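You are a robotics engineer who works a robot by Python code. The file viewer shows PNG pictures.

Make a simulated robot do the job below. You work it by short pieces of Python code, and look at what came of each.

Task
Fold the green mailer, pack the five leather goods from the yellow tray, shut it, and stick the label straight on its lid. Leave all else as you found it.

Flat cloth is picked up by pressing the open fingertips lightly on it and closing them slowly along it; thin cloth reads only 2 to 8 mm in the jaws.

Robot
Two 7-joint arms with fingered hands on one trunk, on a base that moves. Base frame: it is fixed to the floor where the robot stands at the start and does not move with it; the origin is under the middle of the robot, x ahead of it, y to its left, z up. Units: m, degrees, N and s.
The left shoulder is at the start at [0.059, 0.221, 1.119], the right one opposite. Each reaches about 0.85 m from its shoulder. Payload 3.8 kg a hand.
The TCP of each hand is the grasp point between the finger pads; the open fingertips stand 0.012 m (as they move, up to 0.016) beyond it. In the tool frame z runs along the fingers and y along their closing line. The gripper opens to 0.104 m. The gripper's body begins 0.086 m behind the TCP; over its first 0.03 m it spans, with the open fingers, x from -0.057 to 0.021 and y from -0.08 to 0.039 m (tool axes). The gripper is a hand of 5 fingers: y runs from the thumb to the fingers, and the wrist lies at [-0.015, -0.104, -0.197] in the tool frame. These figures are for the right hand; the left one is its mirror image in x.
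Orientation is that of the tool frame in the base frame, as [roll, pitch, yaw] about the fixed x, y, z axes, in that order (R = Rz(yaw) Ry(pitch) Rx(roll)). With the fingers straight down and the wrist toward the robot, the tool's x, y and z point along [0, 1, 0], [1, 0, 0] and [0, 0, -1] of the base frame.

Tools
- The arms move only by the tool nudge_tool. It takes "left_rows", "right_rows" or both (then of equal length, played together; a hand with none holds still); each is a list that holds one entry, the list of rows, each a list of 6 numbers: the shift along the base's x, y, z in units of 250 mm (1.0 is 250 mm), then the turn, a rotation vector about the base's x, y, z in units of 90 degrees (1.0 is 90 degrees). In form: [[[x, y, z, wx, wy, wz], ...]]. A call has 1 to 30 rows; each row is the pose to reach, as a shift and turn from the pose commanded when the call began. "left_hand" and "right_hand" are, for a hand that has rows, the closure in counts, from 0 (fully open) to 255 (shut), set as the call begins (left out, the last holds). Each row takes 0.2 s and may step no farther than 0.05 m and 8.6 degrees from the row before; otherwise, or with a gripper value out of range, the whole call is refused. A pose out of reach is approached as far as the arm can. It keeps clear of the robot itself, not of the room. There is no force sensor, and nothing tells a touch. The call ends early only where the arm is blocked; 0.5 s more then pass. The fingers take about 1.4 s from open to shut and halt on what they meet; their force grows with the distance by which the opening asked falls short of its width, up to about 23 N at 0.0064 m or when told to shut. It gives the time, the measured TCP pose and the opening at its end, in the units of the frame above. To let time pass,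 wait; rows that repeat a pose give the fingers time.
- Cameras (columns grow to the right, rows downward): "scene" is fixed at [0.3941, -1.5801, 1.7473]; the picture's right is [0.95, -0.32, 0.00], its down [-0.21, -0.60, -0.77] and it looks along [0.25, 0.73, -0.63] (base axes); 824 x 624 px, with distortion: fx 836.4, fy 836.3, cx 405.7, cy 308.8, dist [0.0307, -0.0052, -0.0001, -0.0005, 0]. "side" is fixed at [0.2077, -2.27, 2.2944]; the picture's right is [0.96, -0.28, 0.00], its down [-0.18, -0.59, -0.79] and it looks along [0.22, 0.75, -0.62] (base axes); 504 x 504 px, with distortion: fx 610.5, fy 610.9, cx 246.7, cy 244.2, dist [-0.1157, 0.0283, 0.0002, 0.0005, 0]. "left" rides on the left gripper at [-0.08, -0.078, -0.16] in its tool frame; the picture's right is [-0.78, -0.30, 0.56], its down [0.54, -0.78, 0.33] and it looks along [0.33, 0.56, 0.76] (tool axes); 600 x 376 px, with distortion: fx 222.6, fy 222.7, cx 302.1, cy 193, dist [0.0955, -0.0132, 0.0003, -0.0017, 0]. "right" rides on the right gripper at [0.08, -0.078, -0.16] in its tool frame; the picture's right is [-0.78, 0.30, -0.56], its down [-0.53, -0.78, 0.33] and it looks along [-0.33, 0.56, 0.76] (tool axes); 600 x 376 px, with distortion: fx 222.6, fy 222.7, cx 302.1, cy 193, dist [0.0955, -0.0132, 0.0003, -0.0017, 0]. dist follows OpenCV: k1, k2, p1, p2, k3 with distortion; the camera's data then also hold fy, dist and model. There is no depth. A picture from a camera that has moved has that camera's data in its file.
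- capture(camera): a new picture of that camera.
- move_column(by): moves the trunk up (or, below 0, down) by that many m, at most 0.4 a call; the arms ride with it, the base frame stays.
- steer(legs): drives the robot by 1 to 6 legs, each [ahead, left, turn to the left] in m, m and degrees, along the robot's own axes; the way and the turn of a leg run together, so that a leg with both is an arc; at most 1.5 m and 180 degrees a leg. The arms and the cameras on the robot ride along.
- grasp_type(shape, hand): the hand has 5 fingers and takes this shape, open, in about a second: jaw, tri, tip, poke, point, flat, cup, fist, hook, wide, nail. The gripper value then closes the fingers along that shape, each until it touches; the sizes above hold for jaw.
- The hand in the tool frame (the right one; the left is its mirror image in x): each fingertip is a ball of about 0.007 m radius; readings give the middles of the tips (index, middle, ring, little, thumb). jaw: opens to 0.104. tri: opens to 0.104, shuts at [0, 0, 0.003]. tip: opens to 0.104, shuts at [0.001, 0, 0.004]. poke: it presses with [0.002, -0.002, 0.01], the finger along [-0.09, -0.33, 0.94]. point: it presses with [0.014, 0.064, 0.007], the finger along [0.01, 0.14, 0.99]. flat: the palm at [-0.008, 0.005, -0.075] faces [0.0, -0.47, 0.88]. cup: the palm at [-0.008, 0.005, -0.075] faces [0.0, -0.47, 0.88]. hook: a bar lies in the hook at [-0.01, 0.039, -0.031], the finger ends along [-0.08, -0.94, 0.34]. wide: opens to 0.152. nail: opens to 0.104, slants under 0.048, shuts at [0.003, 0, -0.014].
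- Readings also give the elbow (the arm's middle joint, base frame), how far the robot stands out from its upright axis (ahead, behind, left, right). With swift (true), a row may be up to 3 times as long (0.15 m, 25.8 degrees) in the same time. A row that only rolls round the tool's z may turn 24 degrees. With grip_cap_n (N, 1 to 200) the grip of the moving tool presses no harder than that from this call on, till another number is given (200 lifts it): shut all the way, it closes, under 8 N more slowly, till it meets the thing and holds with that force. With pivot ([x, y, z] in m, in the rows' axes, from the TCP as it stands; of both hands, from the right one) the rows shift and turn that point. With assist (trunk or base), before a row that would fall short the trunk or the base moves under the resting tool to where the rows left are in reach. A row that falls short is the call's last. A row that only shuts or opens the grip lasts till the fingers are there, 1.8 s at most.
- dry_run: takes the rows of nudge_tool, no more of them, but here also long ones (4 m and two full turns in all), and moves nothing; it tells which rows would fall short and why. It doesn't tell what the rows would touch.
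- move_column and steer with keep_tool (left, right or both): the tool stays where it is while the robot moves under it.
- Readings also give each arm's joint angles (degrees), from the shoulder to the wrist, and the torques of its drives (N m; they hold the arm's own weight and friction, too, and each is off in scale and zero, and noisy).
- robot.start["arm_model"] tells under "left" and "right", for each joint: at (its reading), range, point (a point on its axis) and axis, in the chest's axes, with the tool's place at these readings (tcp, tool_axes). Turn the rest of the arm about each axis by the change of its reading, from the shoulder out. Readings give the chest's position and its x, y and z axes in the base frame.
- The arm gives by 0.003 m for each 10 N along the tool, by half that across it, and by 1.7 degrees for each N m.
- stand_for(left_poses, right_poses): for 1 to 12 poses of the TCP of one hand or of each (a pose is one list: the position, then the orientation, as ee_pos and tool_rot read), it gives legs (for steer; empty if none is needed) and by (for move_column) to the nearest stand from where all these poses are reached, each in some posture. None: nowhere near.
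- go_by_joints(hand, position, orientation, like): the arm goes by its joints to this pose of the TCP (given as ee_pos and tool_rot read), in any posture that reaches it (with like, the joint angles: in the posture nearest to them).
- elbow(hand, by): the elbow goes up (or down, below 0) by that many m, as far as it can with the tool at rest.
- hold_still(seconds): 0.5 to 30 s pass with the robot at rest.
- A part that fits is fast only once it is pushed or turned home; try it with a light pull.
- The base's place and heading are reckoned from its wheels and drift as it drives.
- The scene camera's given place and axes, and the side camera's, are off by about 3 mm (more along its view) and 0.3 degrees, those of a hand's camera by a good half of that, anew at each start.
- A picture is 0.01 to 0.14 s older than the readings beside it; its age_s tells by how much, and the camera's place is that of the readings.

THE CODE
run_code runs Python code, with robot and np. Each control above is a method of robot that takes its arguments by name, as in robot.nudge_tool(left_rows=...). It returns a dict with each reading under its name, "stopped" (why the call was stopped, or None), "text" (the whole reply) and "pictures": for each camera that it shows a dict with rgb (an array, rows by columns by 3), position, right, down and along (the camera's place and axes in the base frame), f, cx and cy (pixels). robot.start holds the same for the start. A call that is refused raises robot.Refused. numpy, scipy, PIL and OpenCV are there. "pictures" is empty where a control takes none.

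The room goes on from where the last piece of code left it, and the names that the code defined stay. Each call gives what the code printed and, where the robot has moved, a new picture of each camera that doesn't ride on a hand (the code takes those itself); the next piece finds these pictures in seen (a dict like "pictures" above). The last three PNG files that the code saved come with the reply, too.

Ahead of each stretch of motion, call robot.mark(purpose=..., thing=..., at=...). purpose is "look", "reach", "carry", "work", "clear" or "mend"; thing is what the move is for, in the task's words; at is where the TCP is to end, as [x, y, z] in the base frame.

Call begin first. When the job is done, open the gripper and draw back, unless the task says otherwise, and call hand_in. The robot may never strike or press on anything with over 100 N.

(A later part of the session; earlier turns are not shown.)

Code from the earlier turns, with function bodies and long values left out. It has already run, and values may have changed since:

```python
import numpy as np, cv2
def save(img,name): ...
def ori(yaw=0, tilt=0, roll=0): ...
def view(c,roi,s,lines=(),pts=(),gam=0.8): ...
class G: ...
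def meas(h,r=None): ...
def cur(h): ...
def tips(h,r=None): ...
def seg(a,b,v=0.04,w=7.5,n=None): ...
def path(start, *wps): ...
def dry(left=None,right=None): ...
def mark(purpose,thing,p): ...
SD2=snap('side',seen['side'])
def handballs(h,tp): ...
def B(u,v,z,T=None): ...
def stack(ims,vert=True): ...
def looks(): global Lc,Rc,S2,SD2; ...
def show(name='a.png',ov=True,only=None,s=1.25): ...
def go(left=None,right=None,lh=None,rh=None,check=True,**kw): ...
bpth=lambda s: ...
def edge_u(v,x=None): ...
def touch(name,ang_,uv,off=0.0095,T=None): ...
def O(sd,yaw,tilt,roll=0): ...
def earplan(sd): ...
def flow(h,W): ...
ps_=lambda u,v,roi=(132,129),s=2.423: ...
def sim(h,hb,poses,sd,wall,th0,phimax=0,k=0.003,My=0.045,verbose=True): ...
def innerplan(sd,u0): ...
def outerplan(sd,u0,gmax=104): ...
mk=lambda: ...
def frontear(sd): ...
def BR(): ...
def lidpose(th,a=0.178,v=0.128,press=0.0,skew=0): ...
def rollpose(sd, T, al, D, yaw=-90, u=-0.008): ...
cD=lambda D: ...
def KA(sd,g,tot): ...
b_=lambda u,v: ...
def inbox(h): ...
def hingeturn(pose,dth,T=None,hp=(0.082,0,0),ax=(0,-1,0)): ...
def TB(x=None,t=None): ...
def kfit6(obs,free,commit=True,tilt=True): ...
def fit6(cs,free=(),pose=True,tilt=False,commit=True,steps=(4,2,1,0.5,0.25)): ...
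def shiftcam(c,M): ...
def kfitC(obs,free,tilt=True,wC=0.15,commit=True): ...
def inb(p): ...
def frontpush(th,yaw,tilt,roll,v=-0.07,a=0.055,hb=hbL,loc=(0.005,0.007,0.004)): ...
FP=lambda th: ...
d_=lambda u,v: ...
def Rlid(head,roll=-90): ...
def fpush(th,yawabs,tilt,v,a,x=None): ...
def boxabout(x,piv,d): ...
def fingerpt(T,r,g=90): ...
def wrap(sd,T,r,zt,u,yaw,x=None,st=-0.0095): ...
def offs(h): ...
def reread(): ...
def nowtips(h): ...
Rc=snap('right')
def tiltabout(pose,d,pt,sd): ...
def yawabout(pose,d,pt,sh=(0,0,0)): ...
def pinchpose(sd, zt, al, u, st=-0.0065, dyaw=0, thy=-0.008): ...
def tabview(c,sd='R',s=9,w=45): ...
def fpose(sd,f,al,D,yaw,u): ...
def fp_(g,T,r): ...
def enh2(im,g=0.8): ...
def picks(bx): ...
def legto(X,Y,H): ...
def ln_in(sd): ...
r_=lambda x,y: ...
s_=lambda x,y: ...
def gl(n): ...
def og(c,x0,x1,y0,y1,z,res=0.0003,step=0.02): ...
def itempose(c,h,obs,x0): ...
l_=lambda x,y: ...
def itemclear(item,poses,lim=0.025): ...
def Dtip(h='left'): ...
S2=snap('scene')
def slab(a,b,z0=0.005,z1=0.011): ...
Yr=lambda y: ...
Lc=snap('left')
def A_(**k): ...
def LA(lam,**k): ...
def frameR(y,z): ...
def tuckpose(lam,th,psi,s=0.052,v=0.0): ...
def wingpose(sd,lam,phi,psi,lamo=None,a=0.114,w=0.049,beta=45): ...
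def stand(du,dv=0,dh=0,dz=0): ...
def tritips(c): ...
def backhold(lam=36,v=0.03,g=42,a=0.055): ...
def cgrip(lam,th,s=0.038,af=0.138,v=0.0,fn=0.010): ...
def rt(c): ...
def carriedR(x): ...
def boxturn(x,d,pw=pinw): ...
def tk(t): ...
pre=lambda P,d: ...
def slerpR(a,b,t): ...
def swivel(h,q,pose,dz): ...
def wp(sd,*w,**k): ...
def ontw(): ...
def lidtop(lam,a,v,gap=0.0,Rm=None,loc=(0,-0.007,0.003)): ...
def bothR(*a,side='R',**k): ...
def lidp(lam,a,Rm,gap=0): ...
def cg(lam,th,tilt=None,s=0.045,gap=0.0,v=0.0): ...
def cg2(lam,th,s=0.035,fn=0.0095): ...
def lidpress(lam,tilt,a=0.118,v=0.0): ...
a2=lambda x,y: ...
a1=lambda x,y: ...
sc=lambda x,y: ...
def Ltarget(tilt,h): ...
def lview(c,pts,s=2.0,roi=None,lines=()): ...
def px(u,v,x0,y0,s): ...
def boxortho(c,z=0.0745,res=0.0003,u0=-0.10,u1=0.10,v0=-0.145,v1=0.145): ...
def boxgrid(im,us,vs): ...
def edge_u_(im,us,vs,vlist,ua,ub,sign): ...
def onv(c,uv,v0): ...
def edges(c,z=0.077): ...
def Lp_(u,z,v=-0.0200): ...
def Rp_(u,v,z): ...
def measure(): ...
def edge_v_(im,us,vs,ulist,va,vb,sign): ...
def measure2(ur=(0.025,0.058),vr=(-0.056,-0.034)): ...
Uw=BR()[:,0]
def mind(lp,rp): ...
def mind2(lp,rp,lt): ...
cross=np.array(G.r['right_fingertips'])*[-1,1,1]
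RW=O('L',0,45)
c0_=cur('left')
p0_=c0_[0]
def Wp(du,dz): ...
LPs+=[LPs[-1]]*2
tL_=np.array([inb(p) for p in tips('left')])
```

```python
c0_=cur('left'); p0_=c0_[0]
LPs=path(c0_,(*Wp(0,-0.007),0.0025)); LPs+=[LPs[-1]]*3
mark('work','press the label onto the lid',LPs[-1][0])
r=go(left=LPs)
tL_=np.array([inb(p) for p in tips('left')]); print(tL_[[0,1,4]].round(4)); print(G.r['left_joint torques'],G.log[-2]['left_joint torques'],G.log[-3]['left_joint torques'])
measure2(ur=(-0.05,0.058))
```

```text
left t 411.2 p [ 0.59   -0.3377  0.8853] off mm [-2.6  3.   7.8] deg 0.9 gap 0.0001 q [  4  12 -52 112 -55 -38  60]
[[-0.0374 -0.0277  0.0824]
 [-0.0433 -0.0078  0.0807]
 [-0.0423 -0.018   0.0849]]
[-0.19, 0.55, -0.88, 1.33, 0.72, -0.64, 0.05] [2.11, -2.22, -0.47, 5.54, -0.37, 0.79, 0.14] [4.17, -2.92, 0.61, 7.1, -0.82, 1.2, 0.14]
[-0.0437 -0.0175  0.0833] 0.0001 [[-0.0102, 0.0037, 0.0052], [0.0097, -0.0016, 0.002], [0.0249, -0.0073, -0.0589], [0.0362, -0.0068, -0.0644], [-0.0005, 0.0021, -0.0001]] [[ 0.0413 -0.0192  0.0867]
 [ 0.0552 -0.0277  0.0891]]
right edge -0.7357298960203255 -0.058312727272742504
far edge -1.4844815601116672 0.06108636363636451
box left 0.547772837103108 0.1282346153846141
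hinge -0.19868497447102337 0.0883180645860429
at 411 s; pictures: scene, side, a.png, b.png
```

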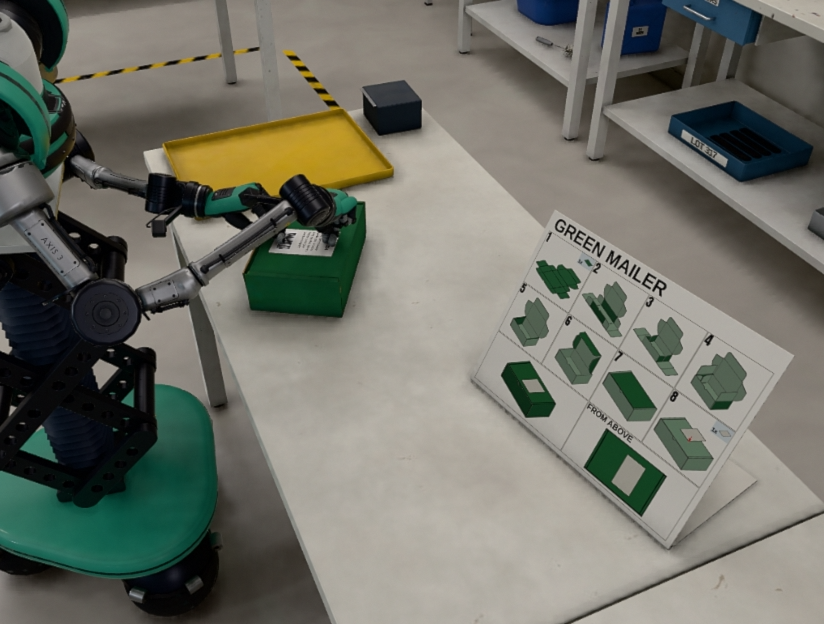

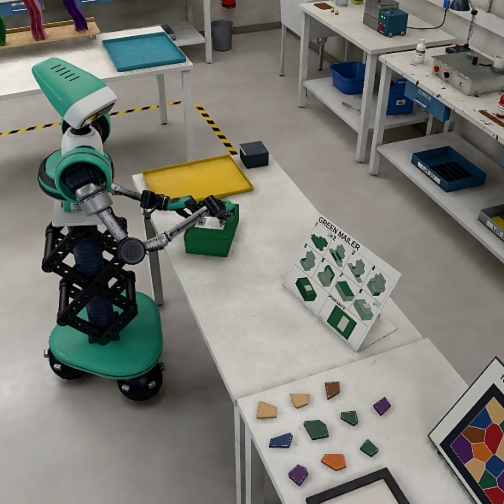

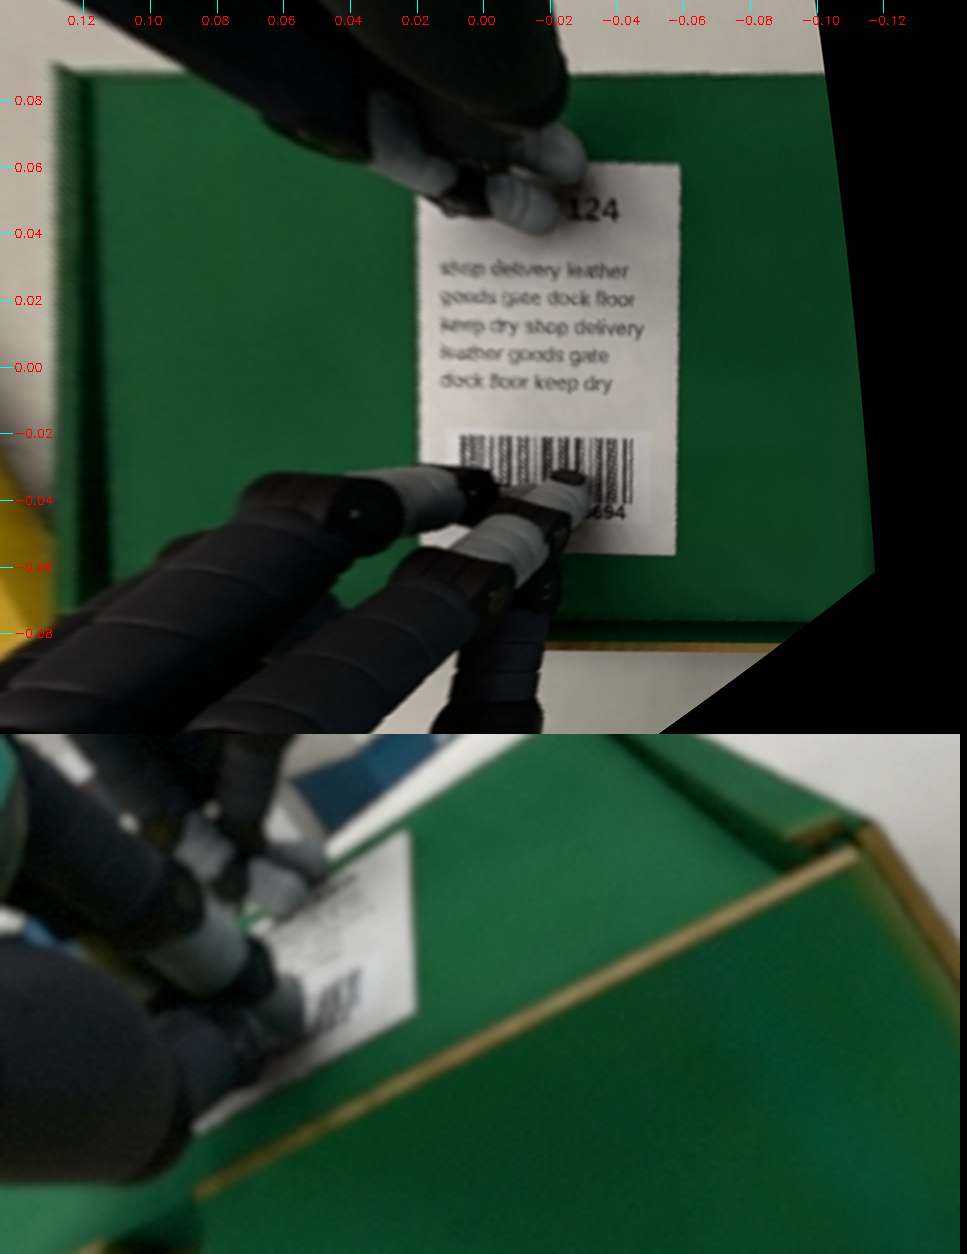

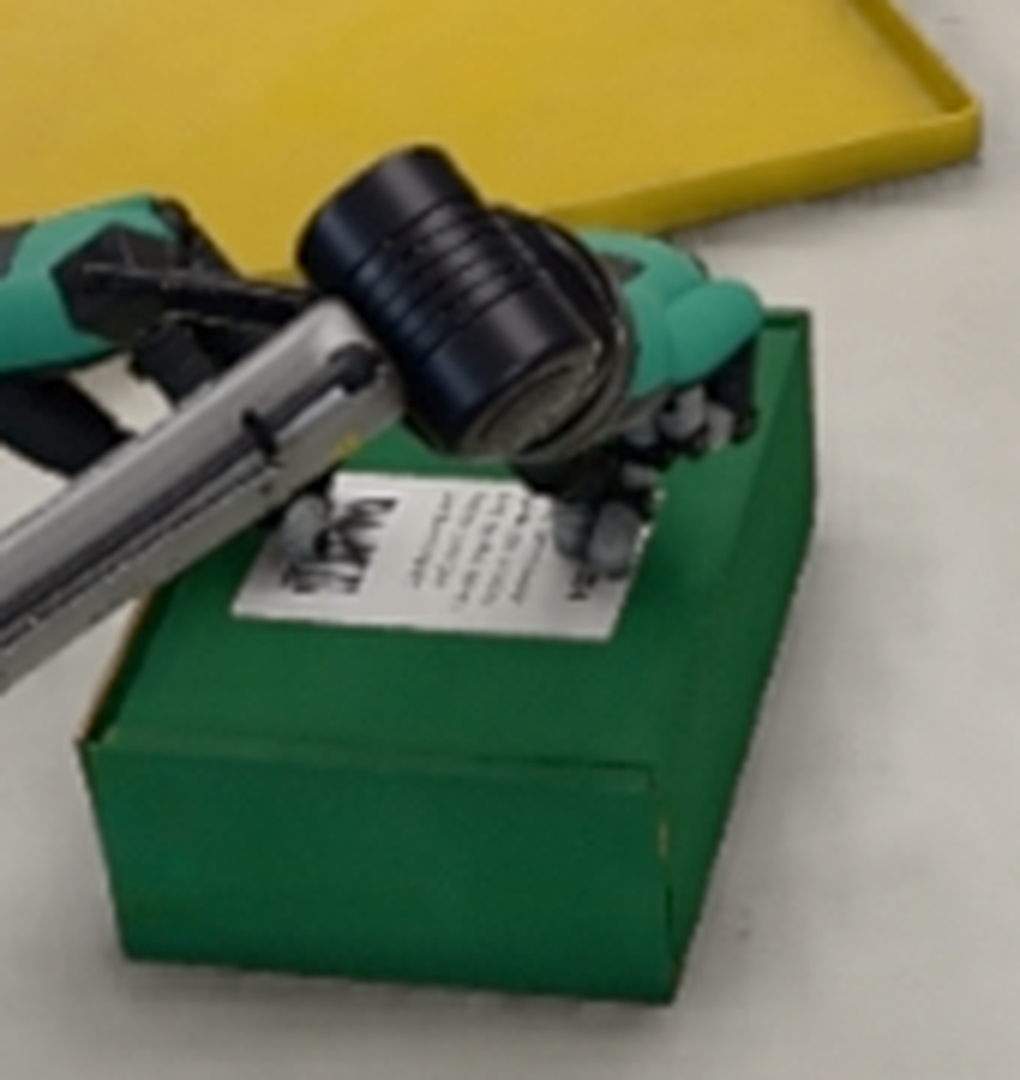

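```python
c0_=cur('left'); p0_=c0_[0]
LPs=path(c0_,(*Wp(0.003,0.014),0.007),(*Wp(0.022,0.018),0.018),(*Wp(0.041,0.013),0.018),(*Wp(0.042,0.0005),0.004)); LPs+=[LPs[-1]]*3
mark('work','press the label onto the lid',LPs[-1][0])
r=go(left=LPs)
tL_=np.array([inb(p) for p in tips('left')]); print(tL_[[0,1,4]].round(4)); print(G.r['left_joint torques'])
measure2(ur=(-0.05,0.058))
```

```text
left t 413.6 p [ 0.6279 -0.3577  0.8891] off mm [-2.5  1.5 11.1] deg 0.9 gap 0.0001 q [  9   7 -50 105 -51 -36  58]
[[ 0.0036 -0.027   0.0858]
 [-0.0008 -0.0083  0.0848]
 [ 0.0005 -0.0195  0.0871]]
[0.64, -0.12, -0.57, 0.63, 0.7, -0.88, 0.06]
[-0.0009 -0.0187  0.0871] 0.0001 [[-0.0083, 0.0022, 0.0042], [0.0104, -0.0016, 0.0016], [0.0249, -0.0073, -0.0589], [0.0361, -0.0075, -0.065], [-0.0008, 0.001, 0.001]] [[ 0.0413 -0.0192  0.0867]
 [ 0.0552 -0.0277  0.0891]]
right edge -0.7372801065049873 -0.05832090909092432
far edge -1.4454162558981576 0.06104545454545541
box left -0.8641588723265327 0.12907692307692187
hinge -0.2371801882747835 0.0882417208495886
at 414 s; pictures: scene, side, a.png, b.png
```

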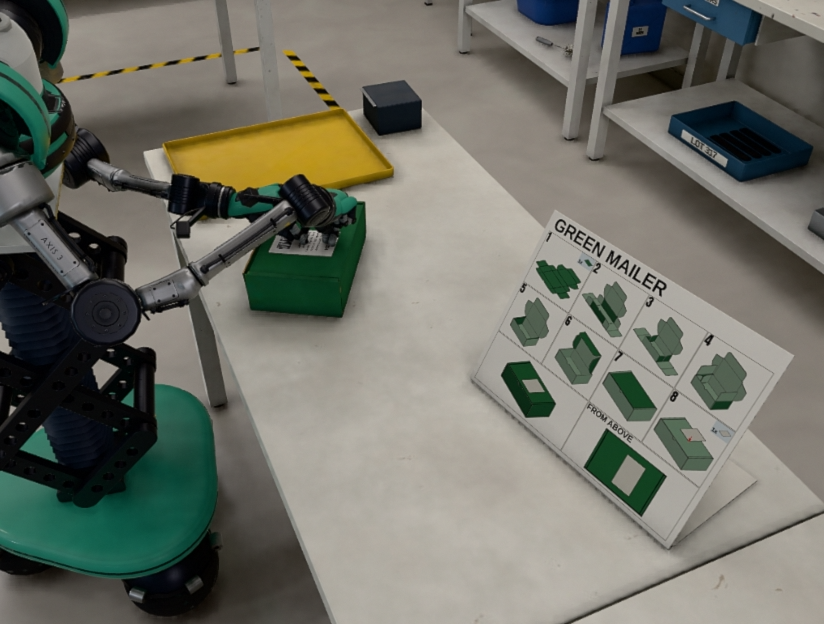

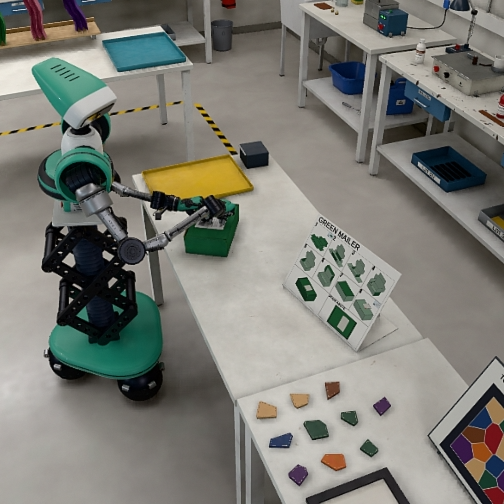

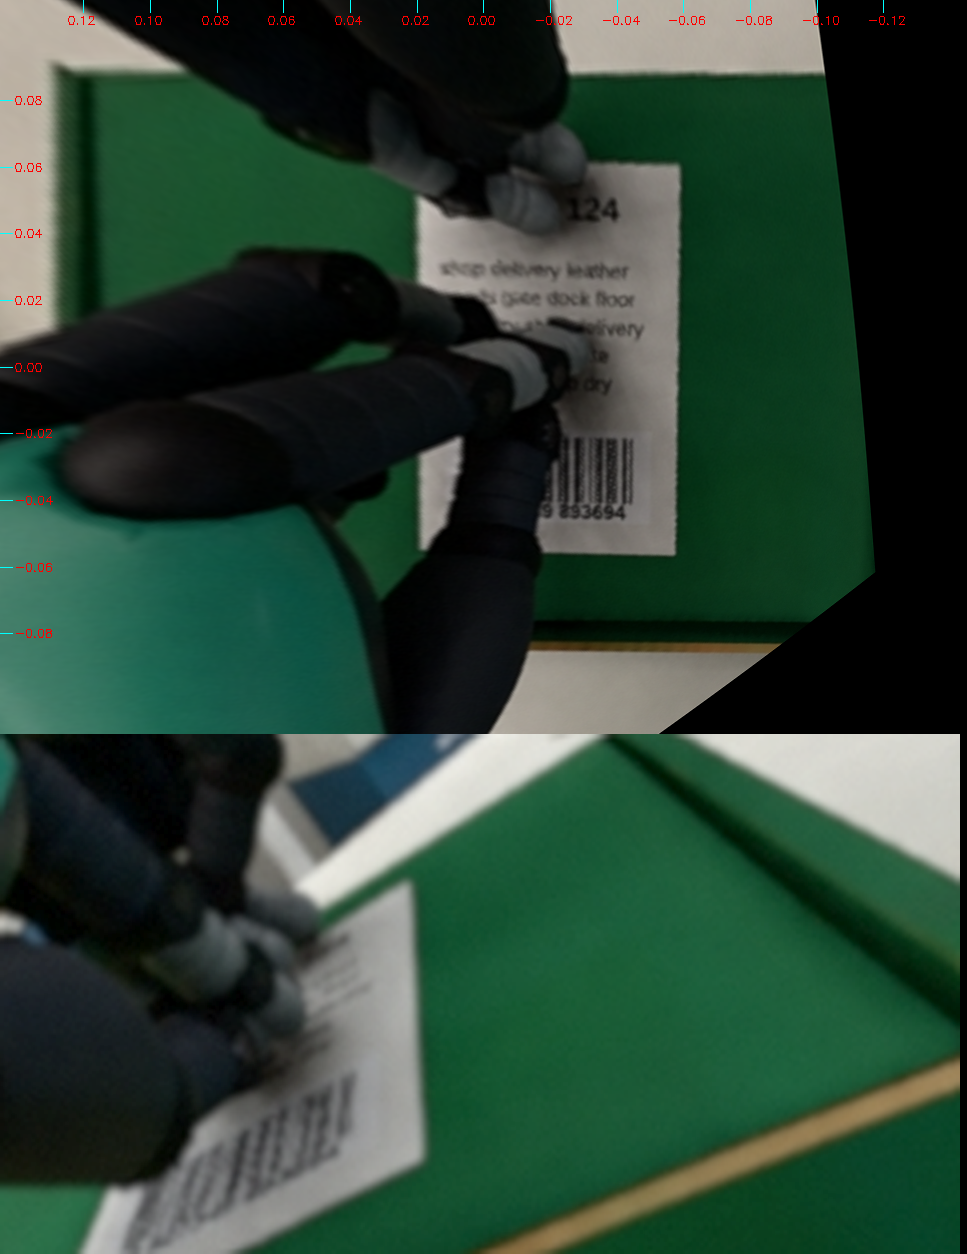

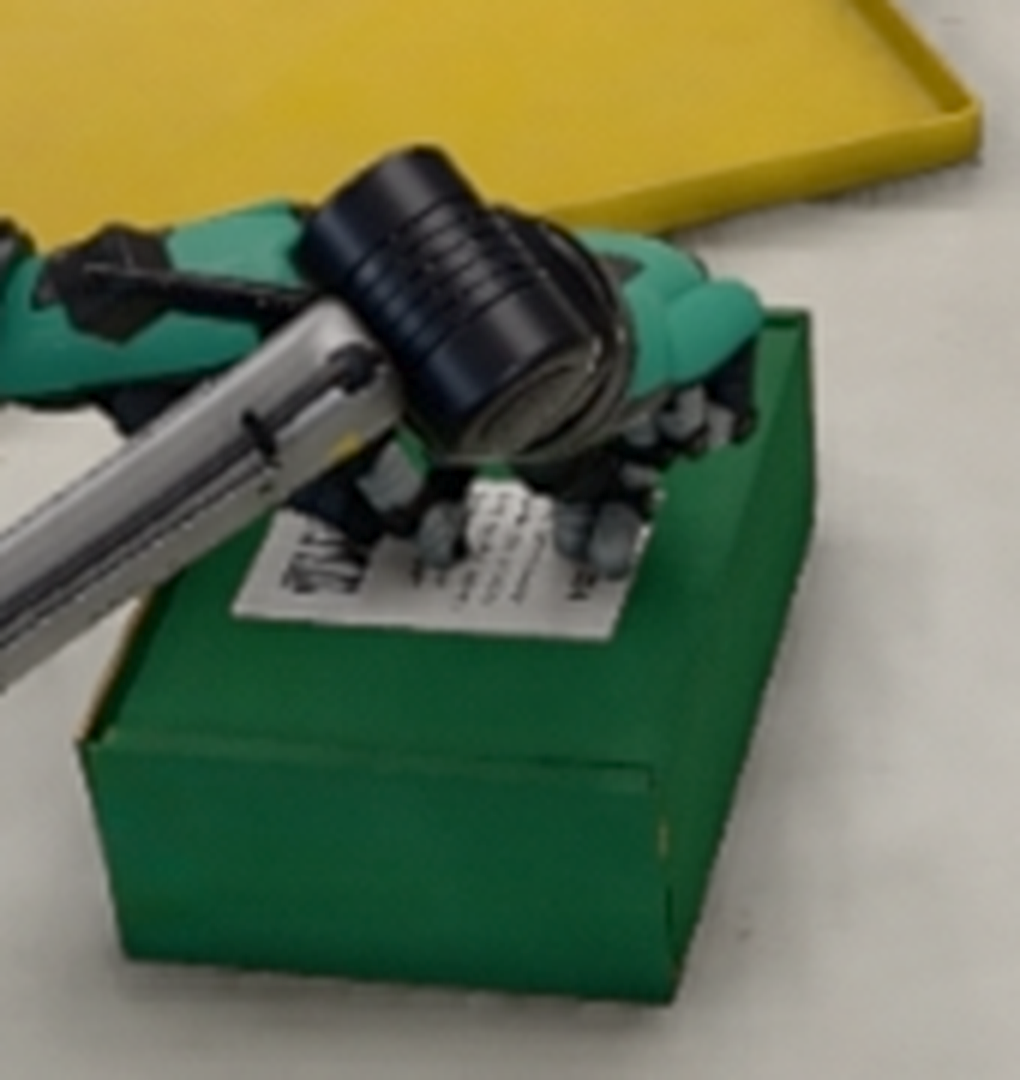

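```python
Vw=BR()[:,1]; cr_=cur('right'); c0_=cur('left')
def Rq_(du,dv,dz): return (cr_[0]+du*Uw+dv*Vw+[0,0,dz],cr_[1])
RPs=path(cr_,(*Rq_(0,-0.002,0.016),0.008),(*Rq_(-0.003,-0.03,0.021),0.025),(*Rq_(-0.005,-0.057,0.015),0.025),(*Rq_(-0.005,-0.058,0.0),0.005))
n=len(RPs)
LPs=[c0_]*(n-1)+[(c0_[0]+[0,0,0.0035],RW)]
LPs+=path(LPs[-1],(c0_[0]+0.014*Vw+[0,0,0.004],RW,0.004))
RPs+=[RPs[-1]]*(len(LPs)-n)
mark('work','check that the label holds',LPs[-1][0])
r=go(LPs,RPs)
tL_=np.array([inb(p) for p in tips('left')]); print(tL_[[0,1,4]].round(4)); print(G.r['left_joint torques'])
looks(); print(np.array([inb(p) for p in tips('right')])[:2].round(4))
im,us,vs=edges(Rc); im2,_,_=edges(S2,0.0765)
save(stack([boxgrid(im,us,vs),view(Lc,(250,160,490,310),4)]),'a.png')
save(view(S2,(230,150,400,330),6),'b.png')
```

```text
left t 416.4 p [ 0.6343 -0.3467  0.8895] off mm [-2.2 -0.1  7.5] deg 0.7 gap 0.0001 q [ 10   9 -49 106 -49 -36  57]
  right t 416.4 p [ 0.6393 -0.4259  0.8893] off mm [-1.9  0.9  9.3] deg 0.4 gap 0.0001 q [ 22  36 -13 101  76 -73 -47]
[[ 0.0045 -0.0144  0.0862]
 [ 0.0001  0.0043  0.0852]
 [ 0.0007 -0.006   0.0871]]
[2.34, -0.25, 1.22, 3.78, -0.3, -0.53, -0.04]
[[ 0.0351 -0.0777  0.087 ]
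 [ 0.049  -0.0862  0.0894]]
at 417 s; pictures: scene, side, a.png, b.png
```

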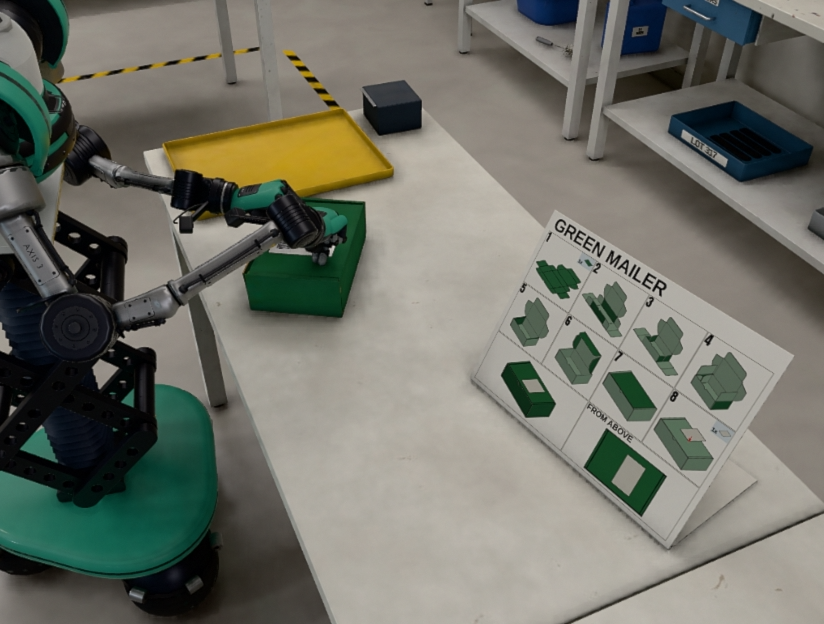

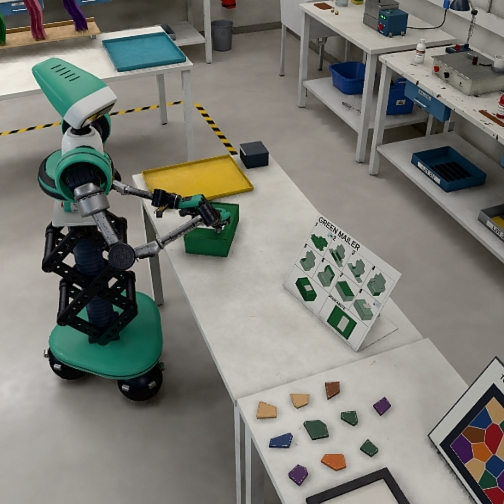

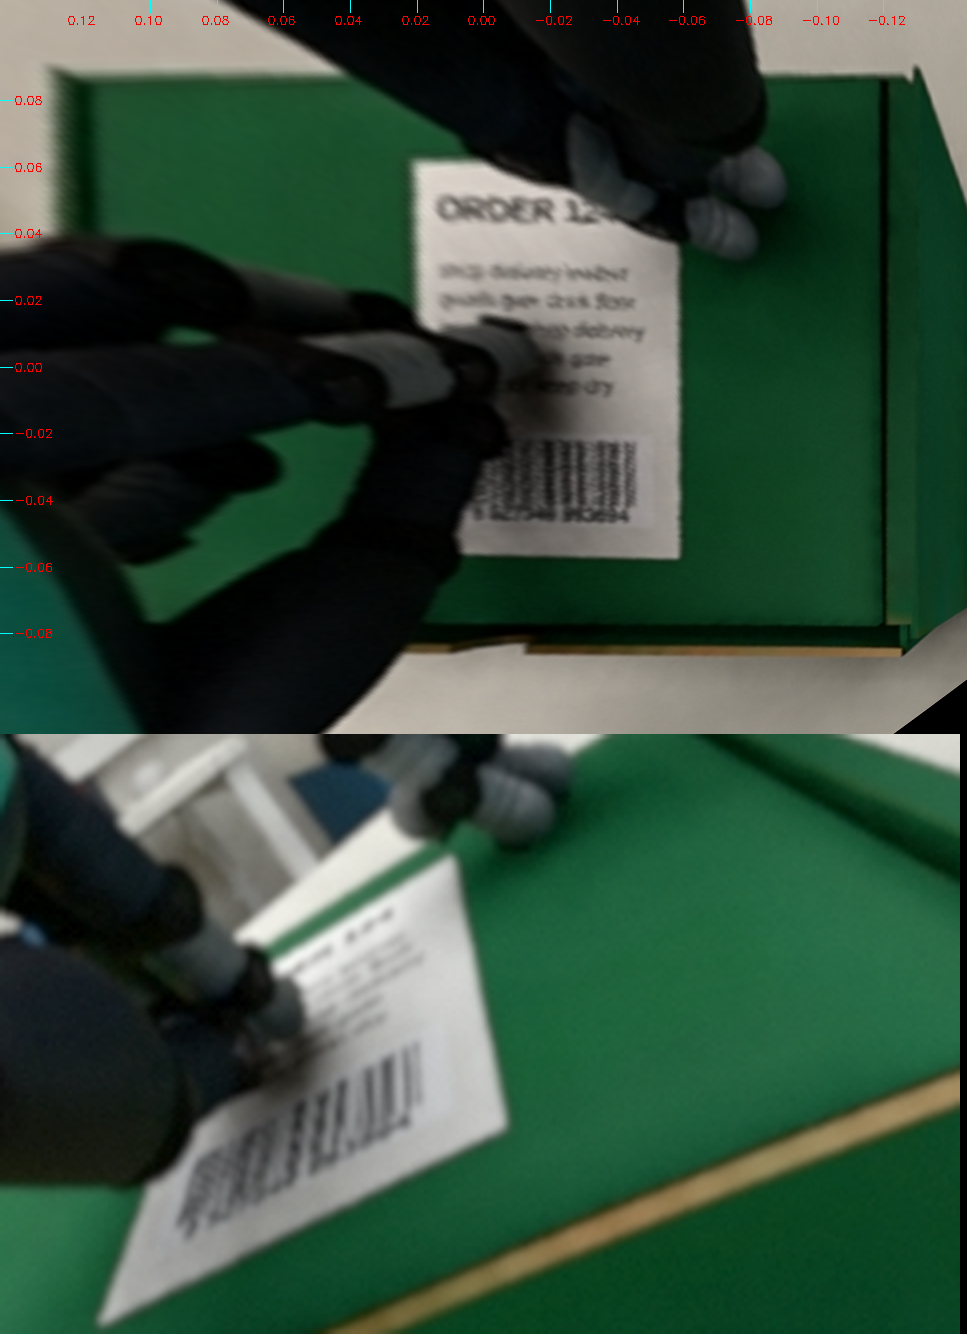

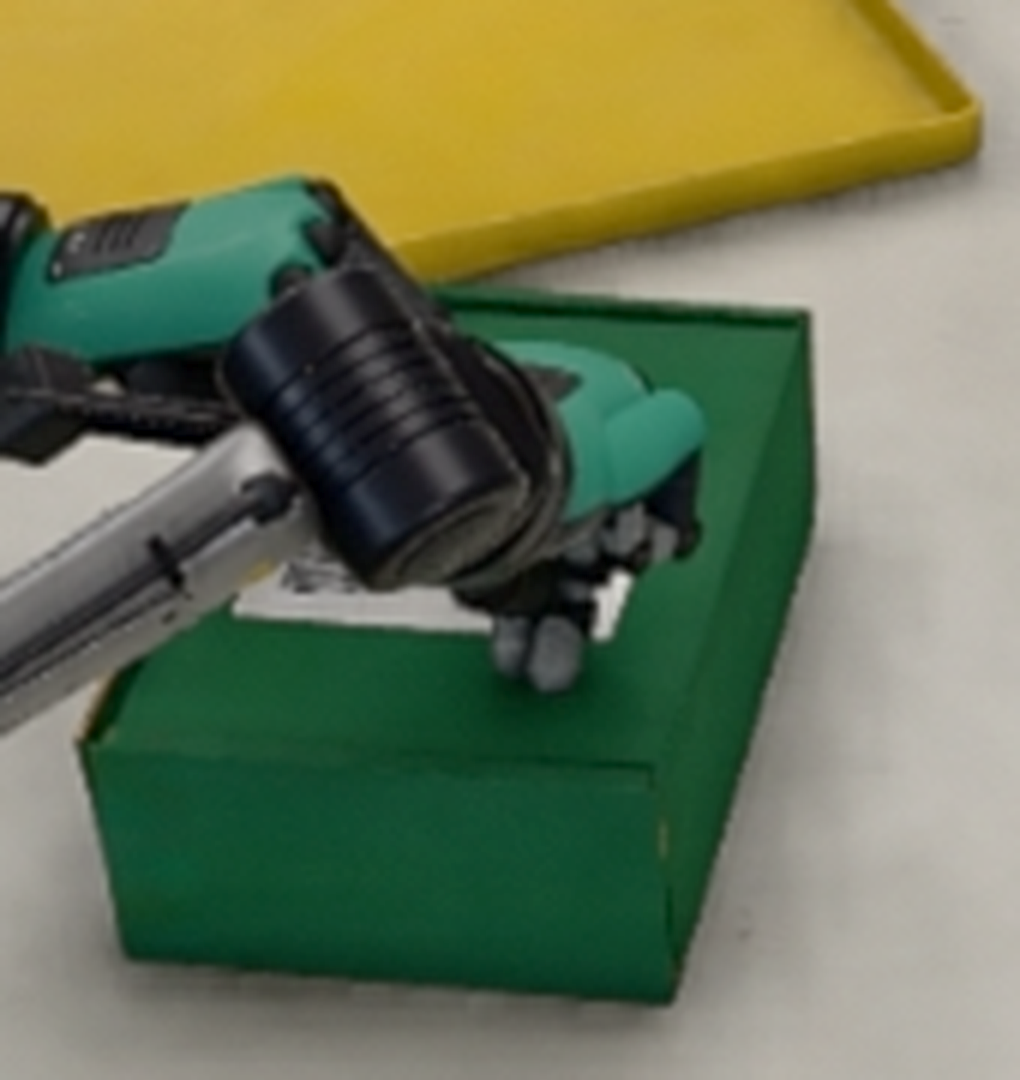

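```python
c0_=cur('left'); cr_=cur('right')
Lend=(B(-0.07,0.13,0.24),O('L',0,35)); Rend=(B(-0.01,-0.19,0.23),O('R',-70,12))
L1=[(c0_[0]+[0,0,z_],RW) for z_ in (0.012,0.03,0.055)]; R1=[(cr_[0]+[0,0,z_],cr_[1]) for z_ in (0.012,0.03,0.055)]
L2=seg(L1[-1],Lend,n=6); R2=seg(R1[-1],Rend,n=6)
dry(L1+L2,R1+R2)
mark('clear','the mailer',Lend[0])
go(L1,R1); r=go(L2,R2,lh=0,rh=0)
looks()
im,us,vs=edges(Rc); im2,_,_=edges(S2,0.0765); im3,_,_=edges(Lc,0.077)
save(np.vstack([boxgrid(im,us,vs),boxgrid(im3,us,vs)]),'a.png')
save(view(S2,(230,170,400,330),6),'b.png')
show('c.png',ov=False)
```

```text
dry: every row is in reach
left fingertips at the last pose, as now bent (base frame): [[0.636, -0.202, 1.042], [0.641, -0.183, 1.042], [0.613, -0.152, 1.089], [0.614, -0.14, 1.093], [0.638, -0.193, 1.044]]
right fingertips at the last pose, as now bent (base frame): [[0.543, -0.507, 1.032], [0.547, -0.523, 1.035], [0.553, -0.538, 1.096], [0.559, -0.549, 1.1], [0.561, -0.5, 1.043]]
  left t 419.6 p [ 0.6351 -0.3451  0.9402] off mm [-1.4  1.5  3.2] deg 0.2 gap 0.0001 q [ 14  10 -50 114 -39 -44  49]
  right t 419.6 p [ 0.6412 -0.4278  0.9359] off mm [ 0.  -1.   0.9] deg 0.3 gap 0.0001 q [ 26  38 -12 104  77 -78 -41]
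  left t 421.7 p [ 0.6325 -0.1934  1.0445] off mm [0.9 0.3 2.5] deg 0.5 gap 0.1012 q [ 21  33 -31 141   6 -66  34]
  right t 421.7 p [ 0.5449 -0.507   1.034 ] off mm [0.9 0.3 2. ] deg 0.4 gap 0.102 q [  5  48  22 127  85 -84 -24]
scene roi (219, 170, 389, 341) scale 3.200
at 422 s; pictures: scene, side, a.png, b.png, c.png
```

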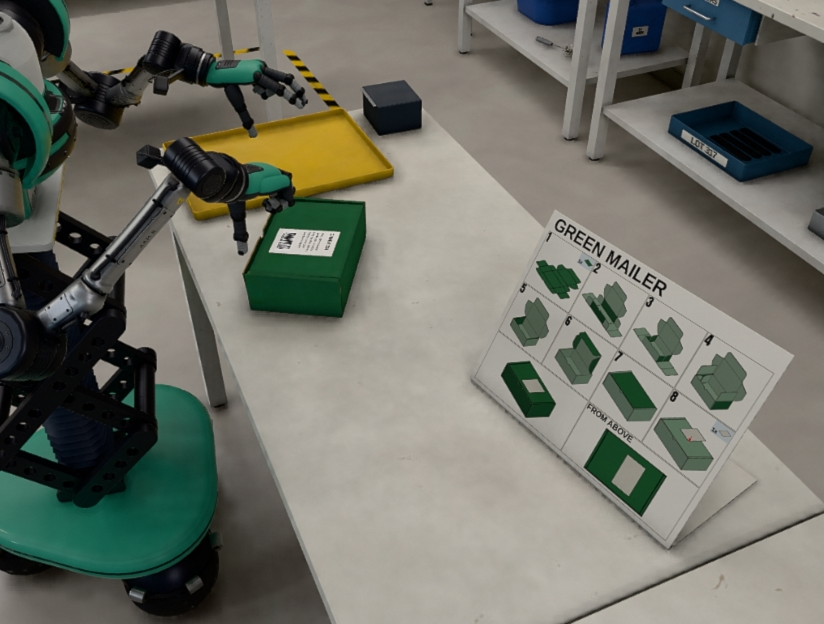

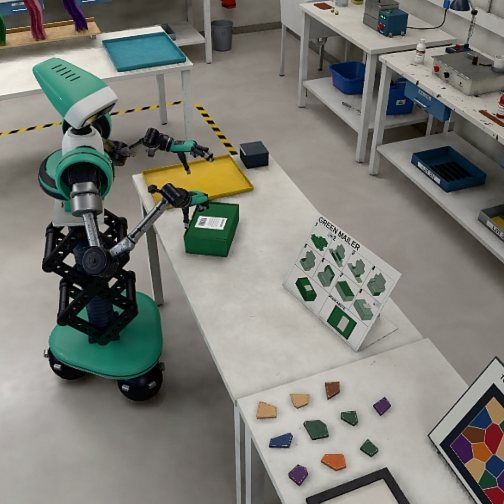

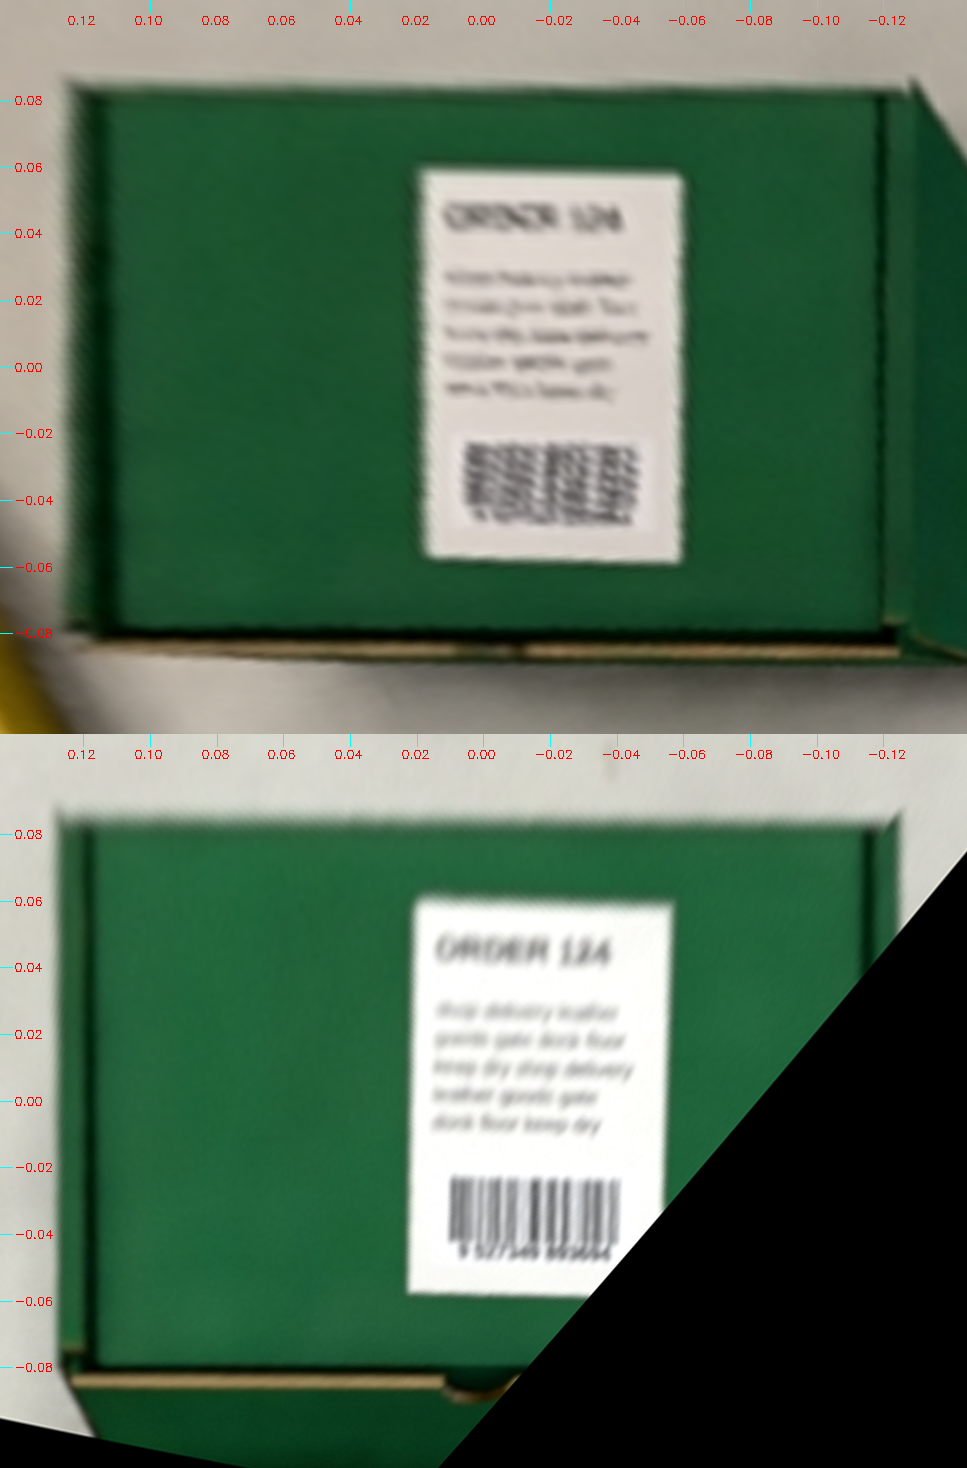

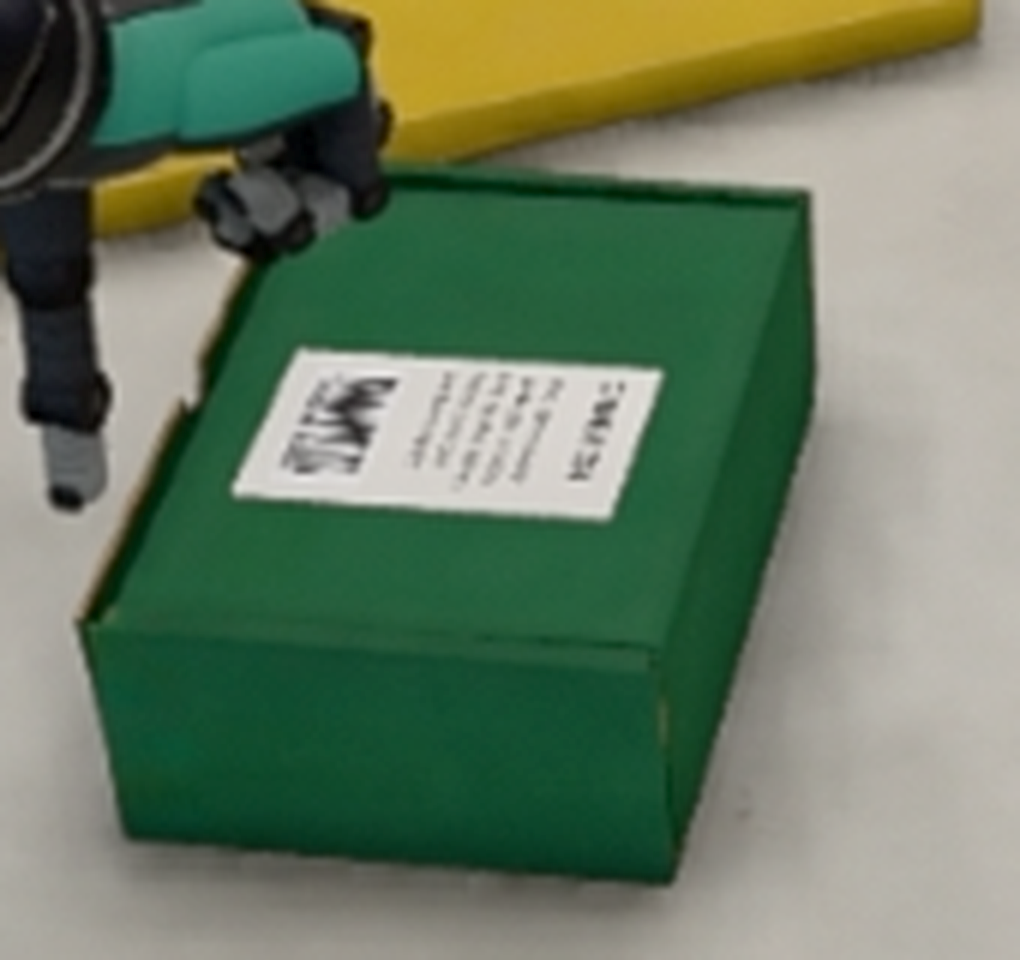

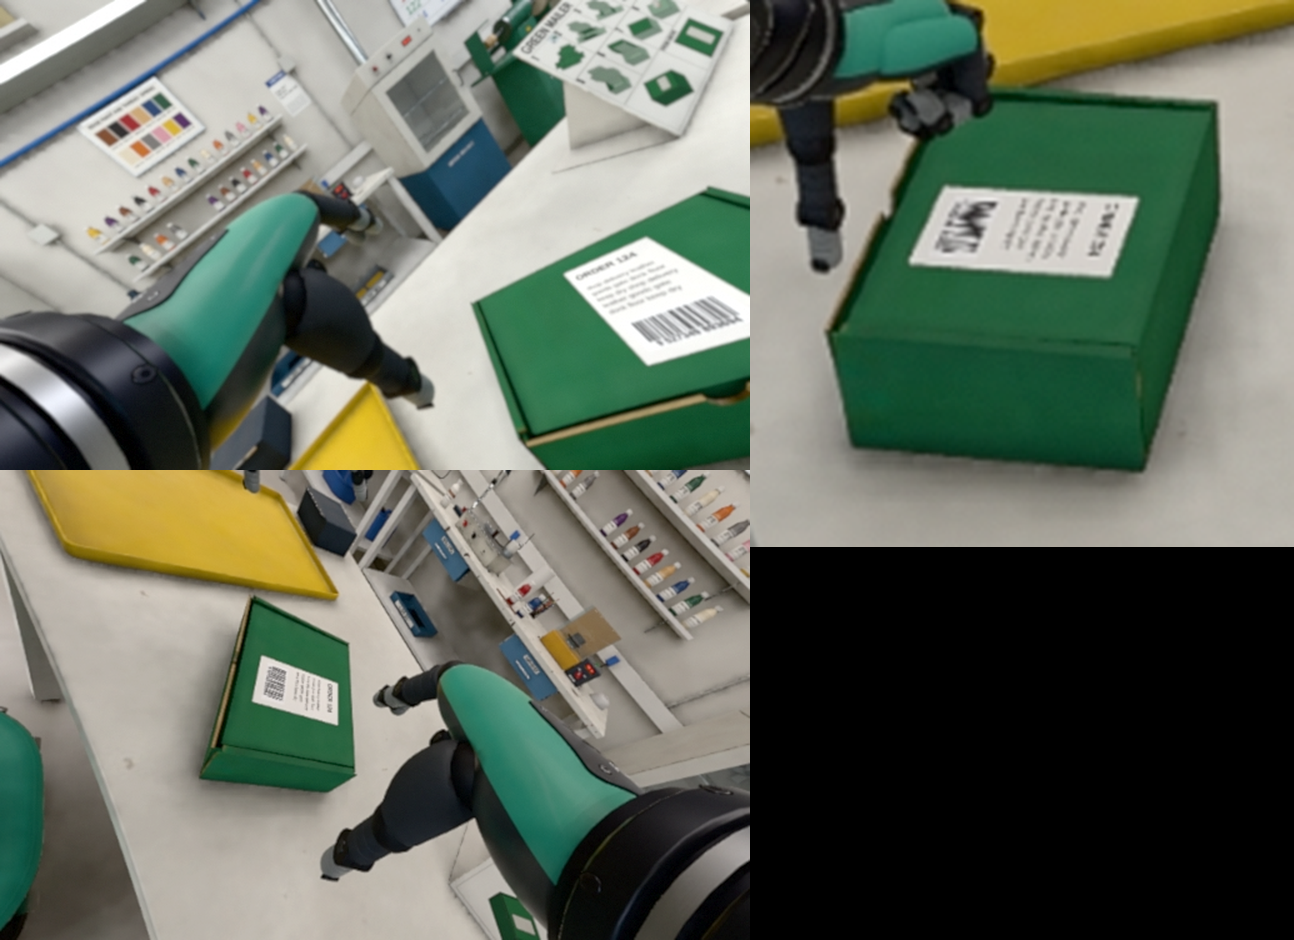

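```python
s0=robot.start['pictures']
save(np.vstack([s0['scene']['rgb'],S2['rgb']]),'a.png')
save(cv2.resize(np.hstack([s0['side']['rgb'],SD2['rgb']]),None,fx=1.4,fy=1.4,interpolation=cv2.INTER_CUBIC),'b.png')
def shift(a,b,roi):
    x0,y0,x1,y1=roi; A_=cv2.cvtColor(a[y0:y1,x0:x1],cv2.COLOR_RGB2GRAY); B_=cv2.cvtColor(b[y0-8:y1+8,x0-8:x1+8],cv2.COLOR_RGB2GRAY)
    m=cv2.matchTemplate(B_,A_,cv2.TM_CCOEFF_NORMED); _,mx,_,loc=cv2.minMaxLoc(m); return (loc[0]-8,loc[1]-8,round(mx,2))
for nm_,roi in (('dispenser',(372,110,430,140)),('tray corner',(370,155,400,190)),('card',(480,215,790,540))): print(nm_,shift(s0['scene']['rgb'],S2['rgb'],roi))
```

```text
dispenser (0, 0, 1.0)
tray corner (0, 0, 0.99)
card (0, 0, 0.99)
at 422 s; pictures: a.png, b.png
```

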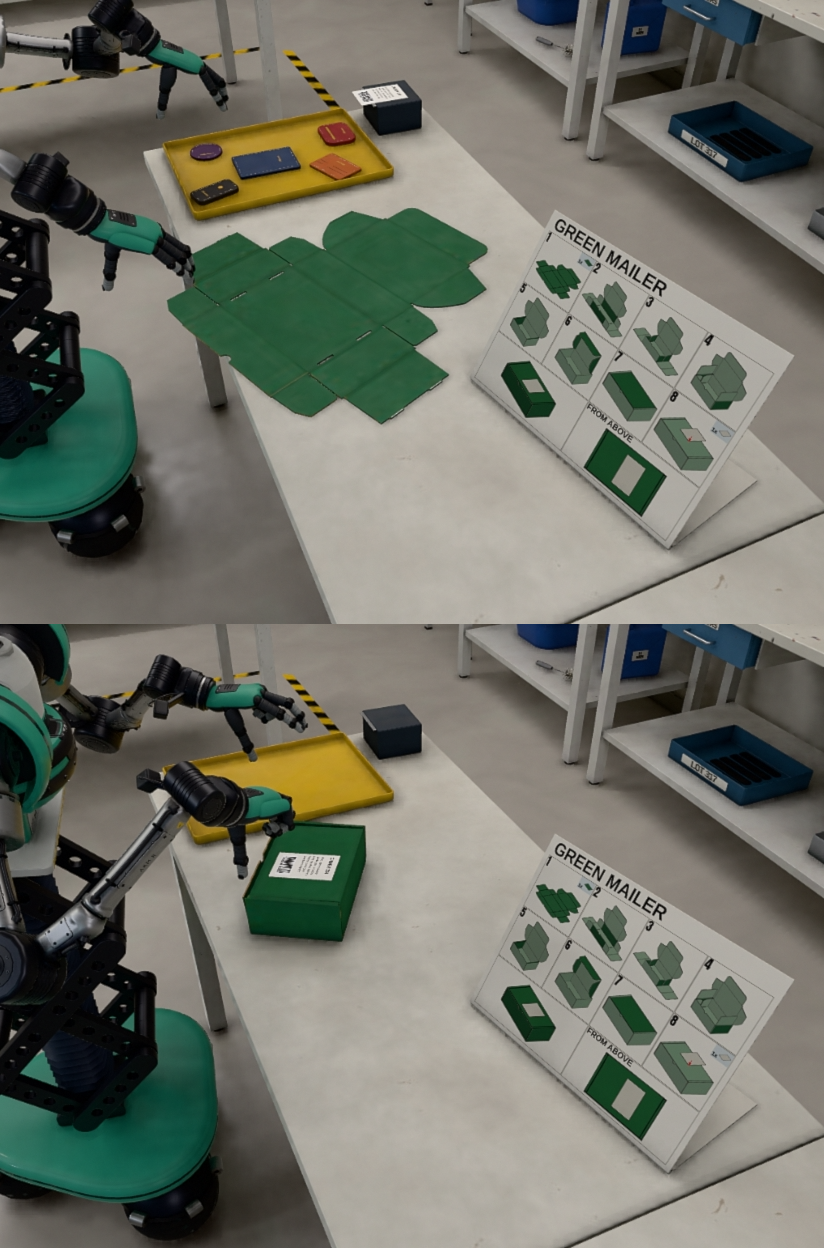

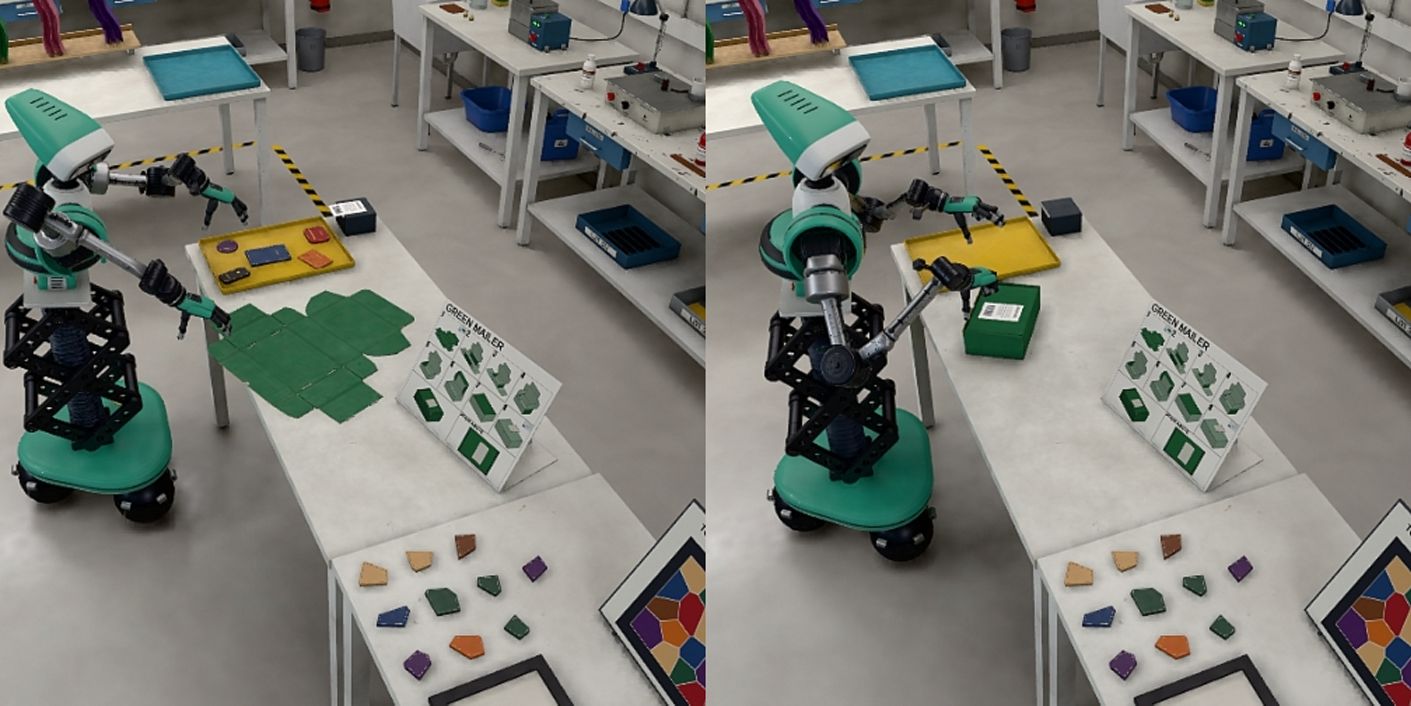

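Request:
hand_in()

```text
Handed in.
```

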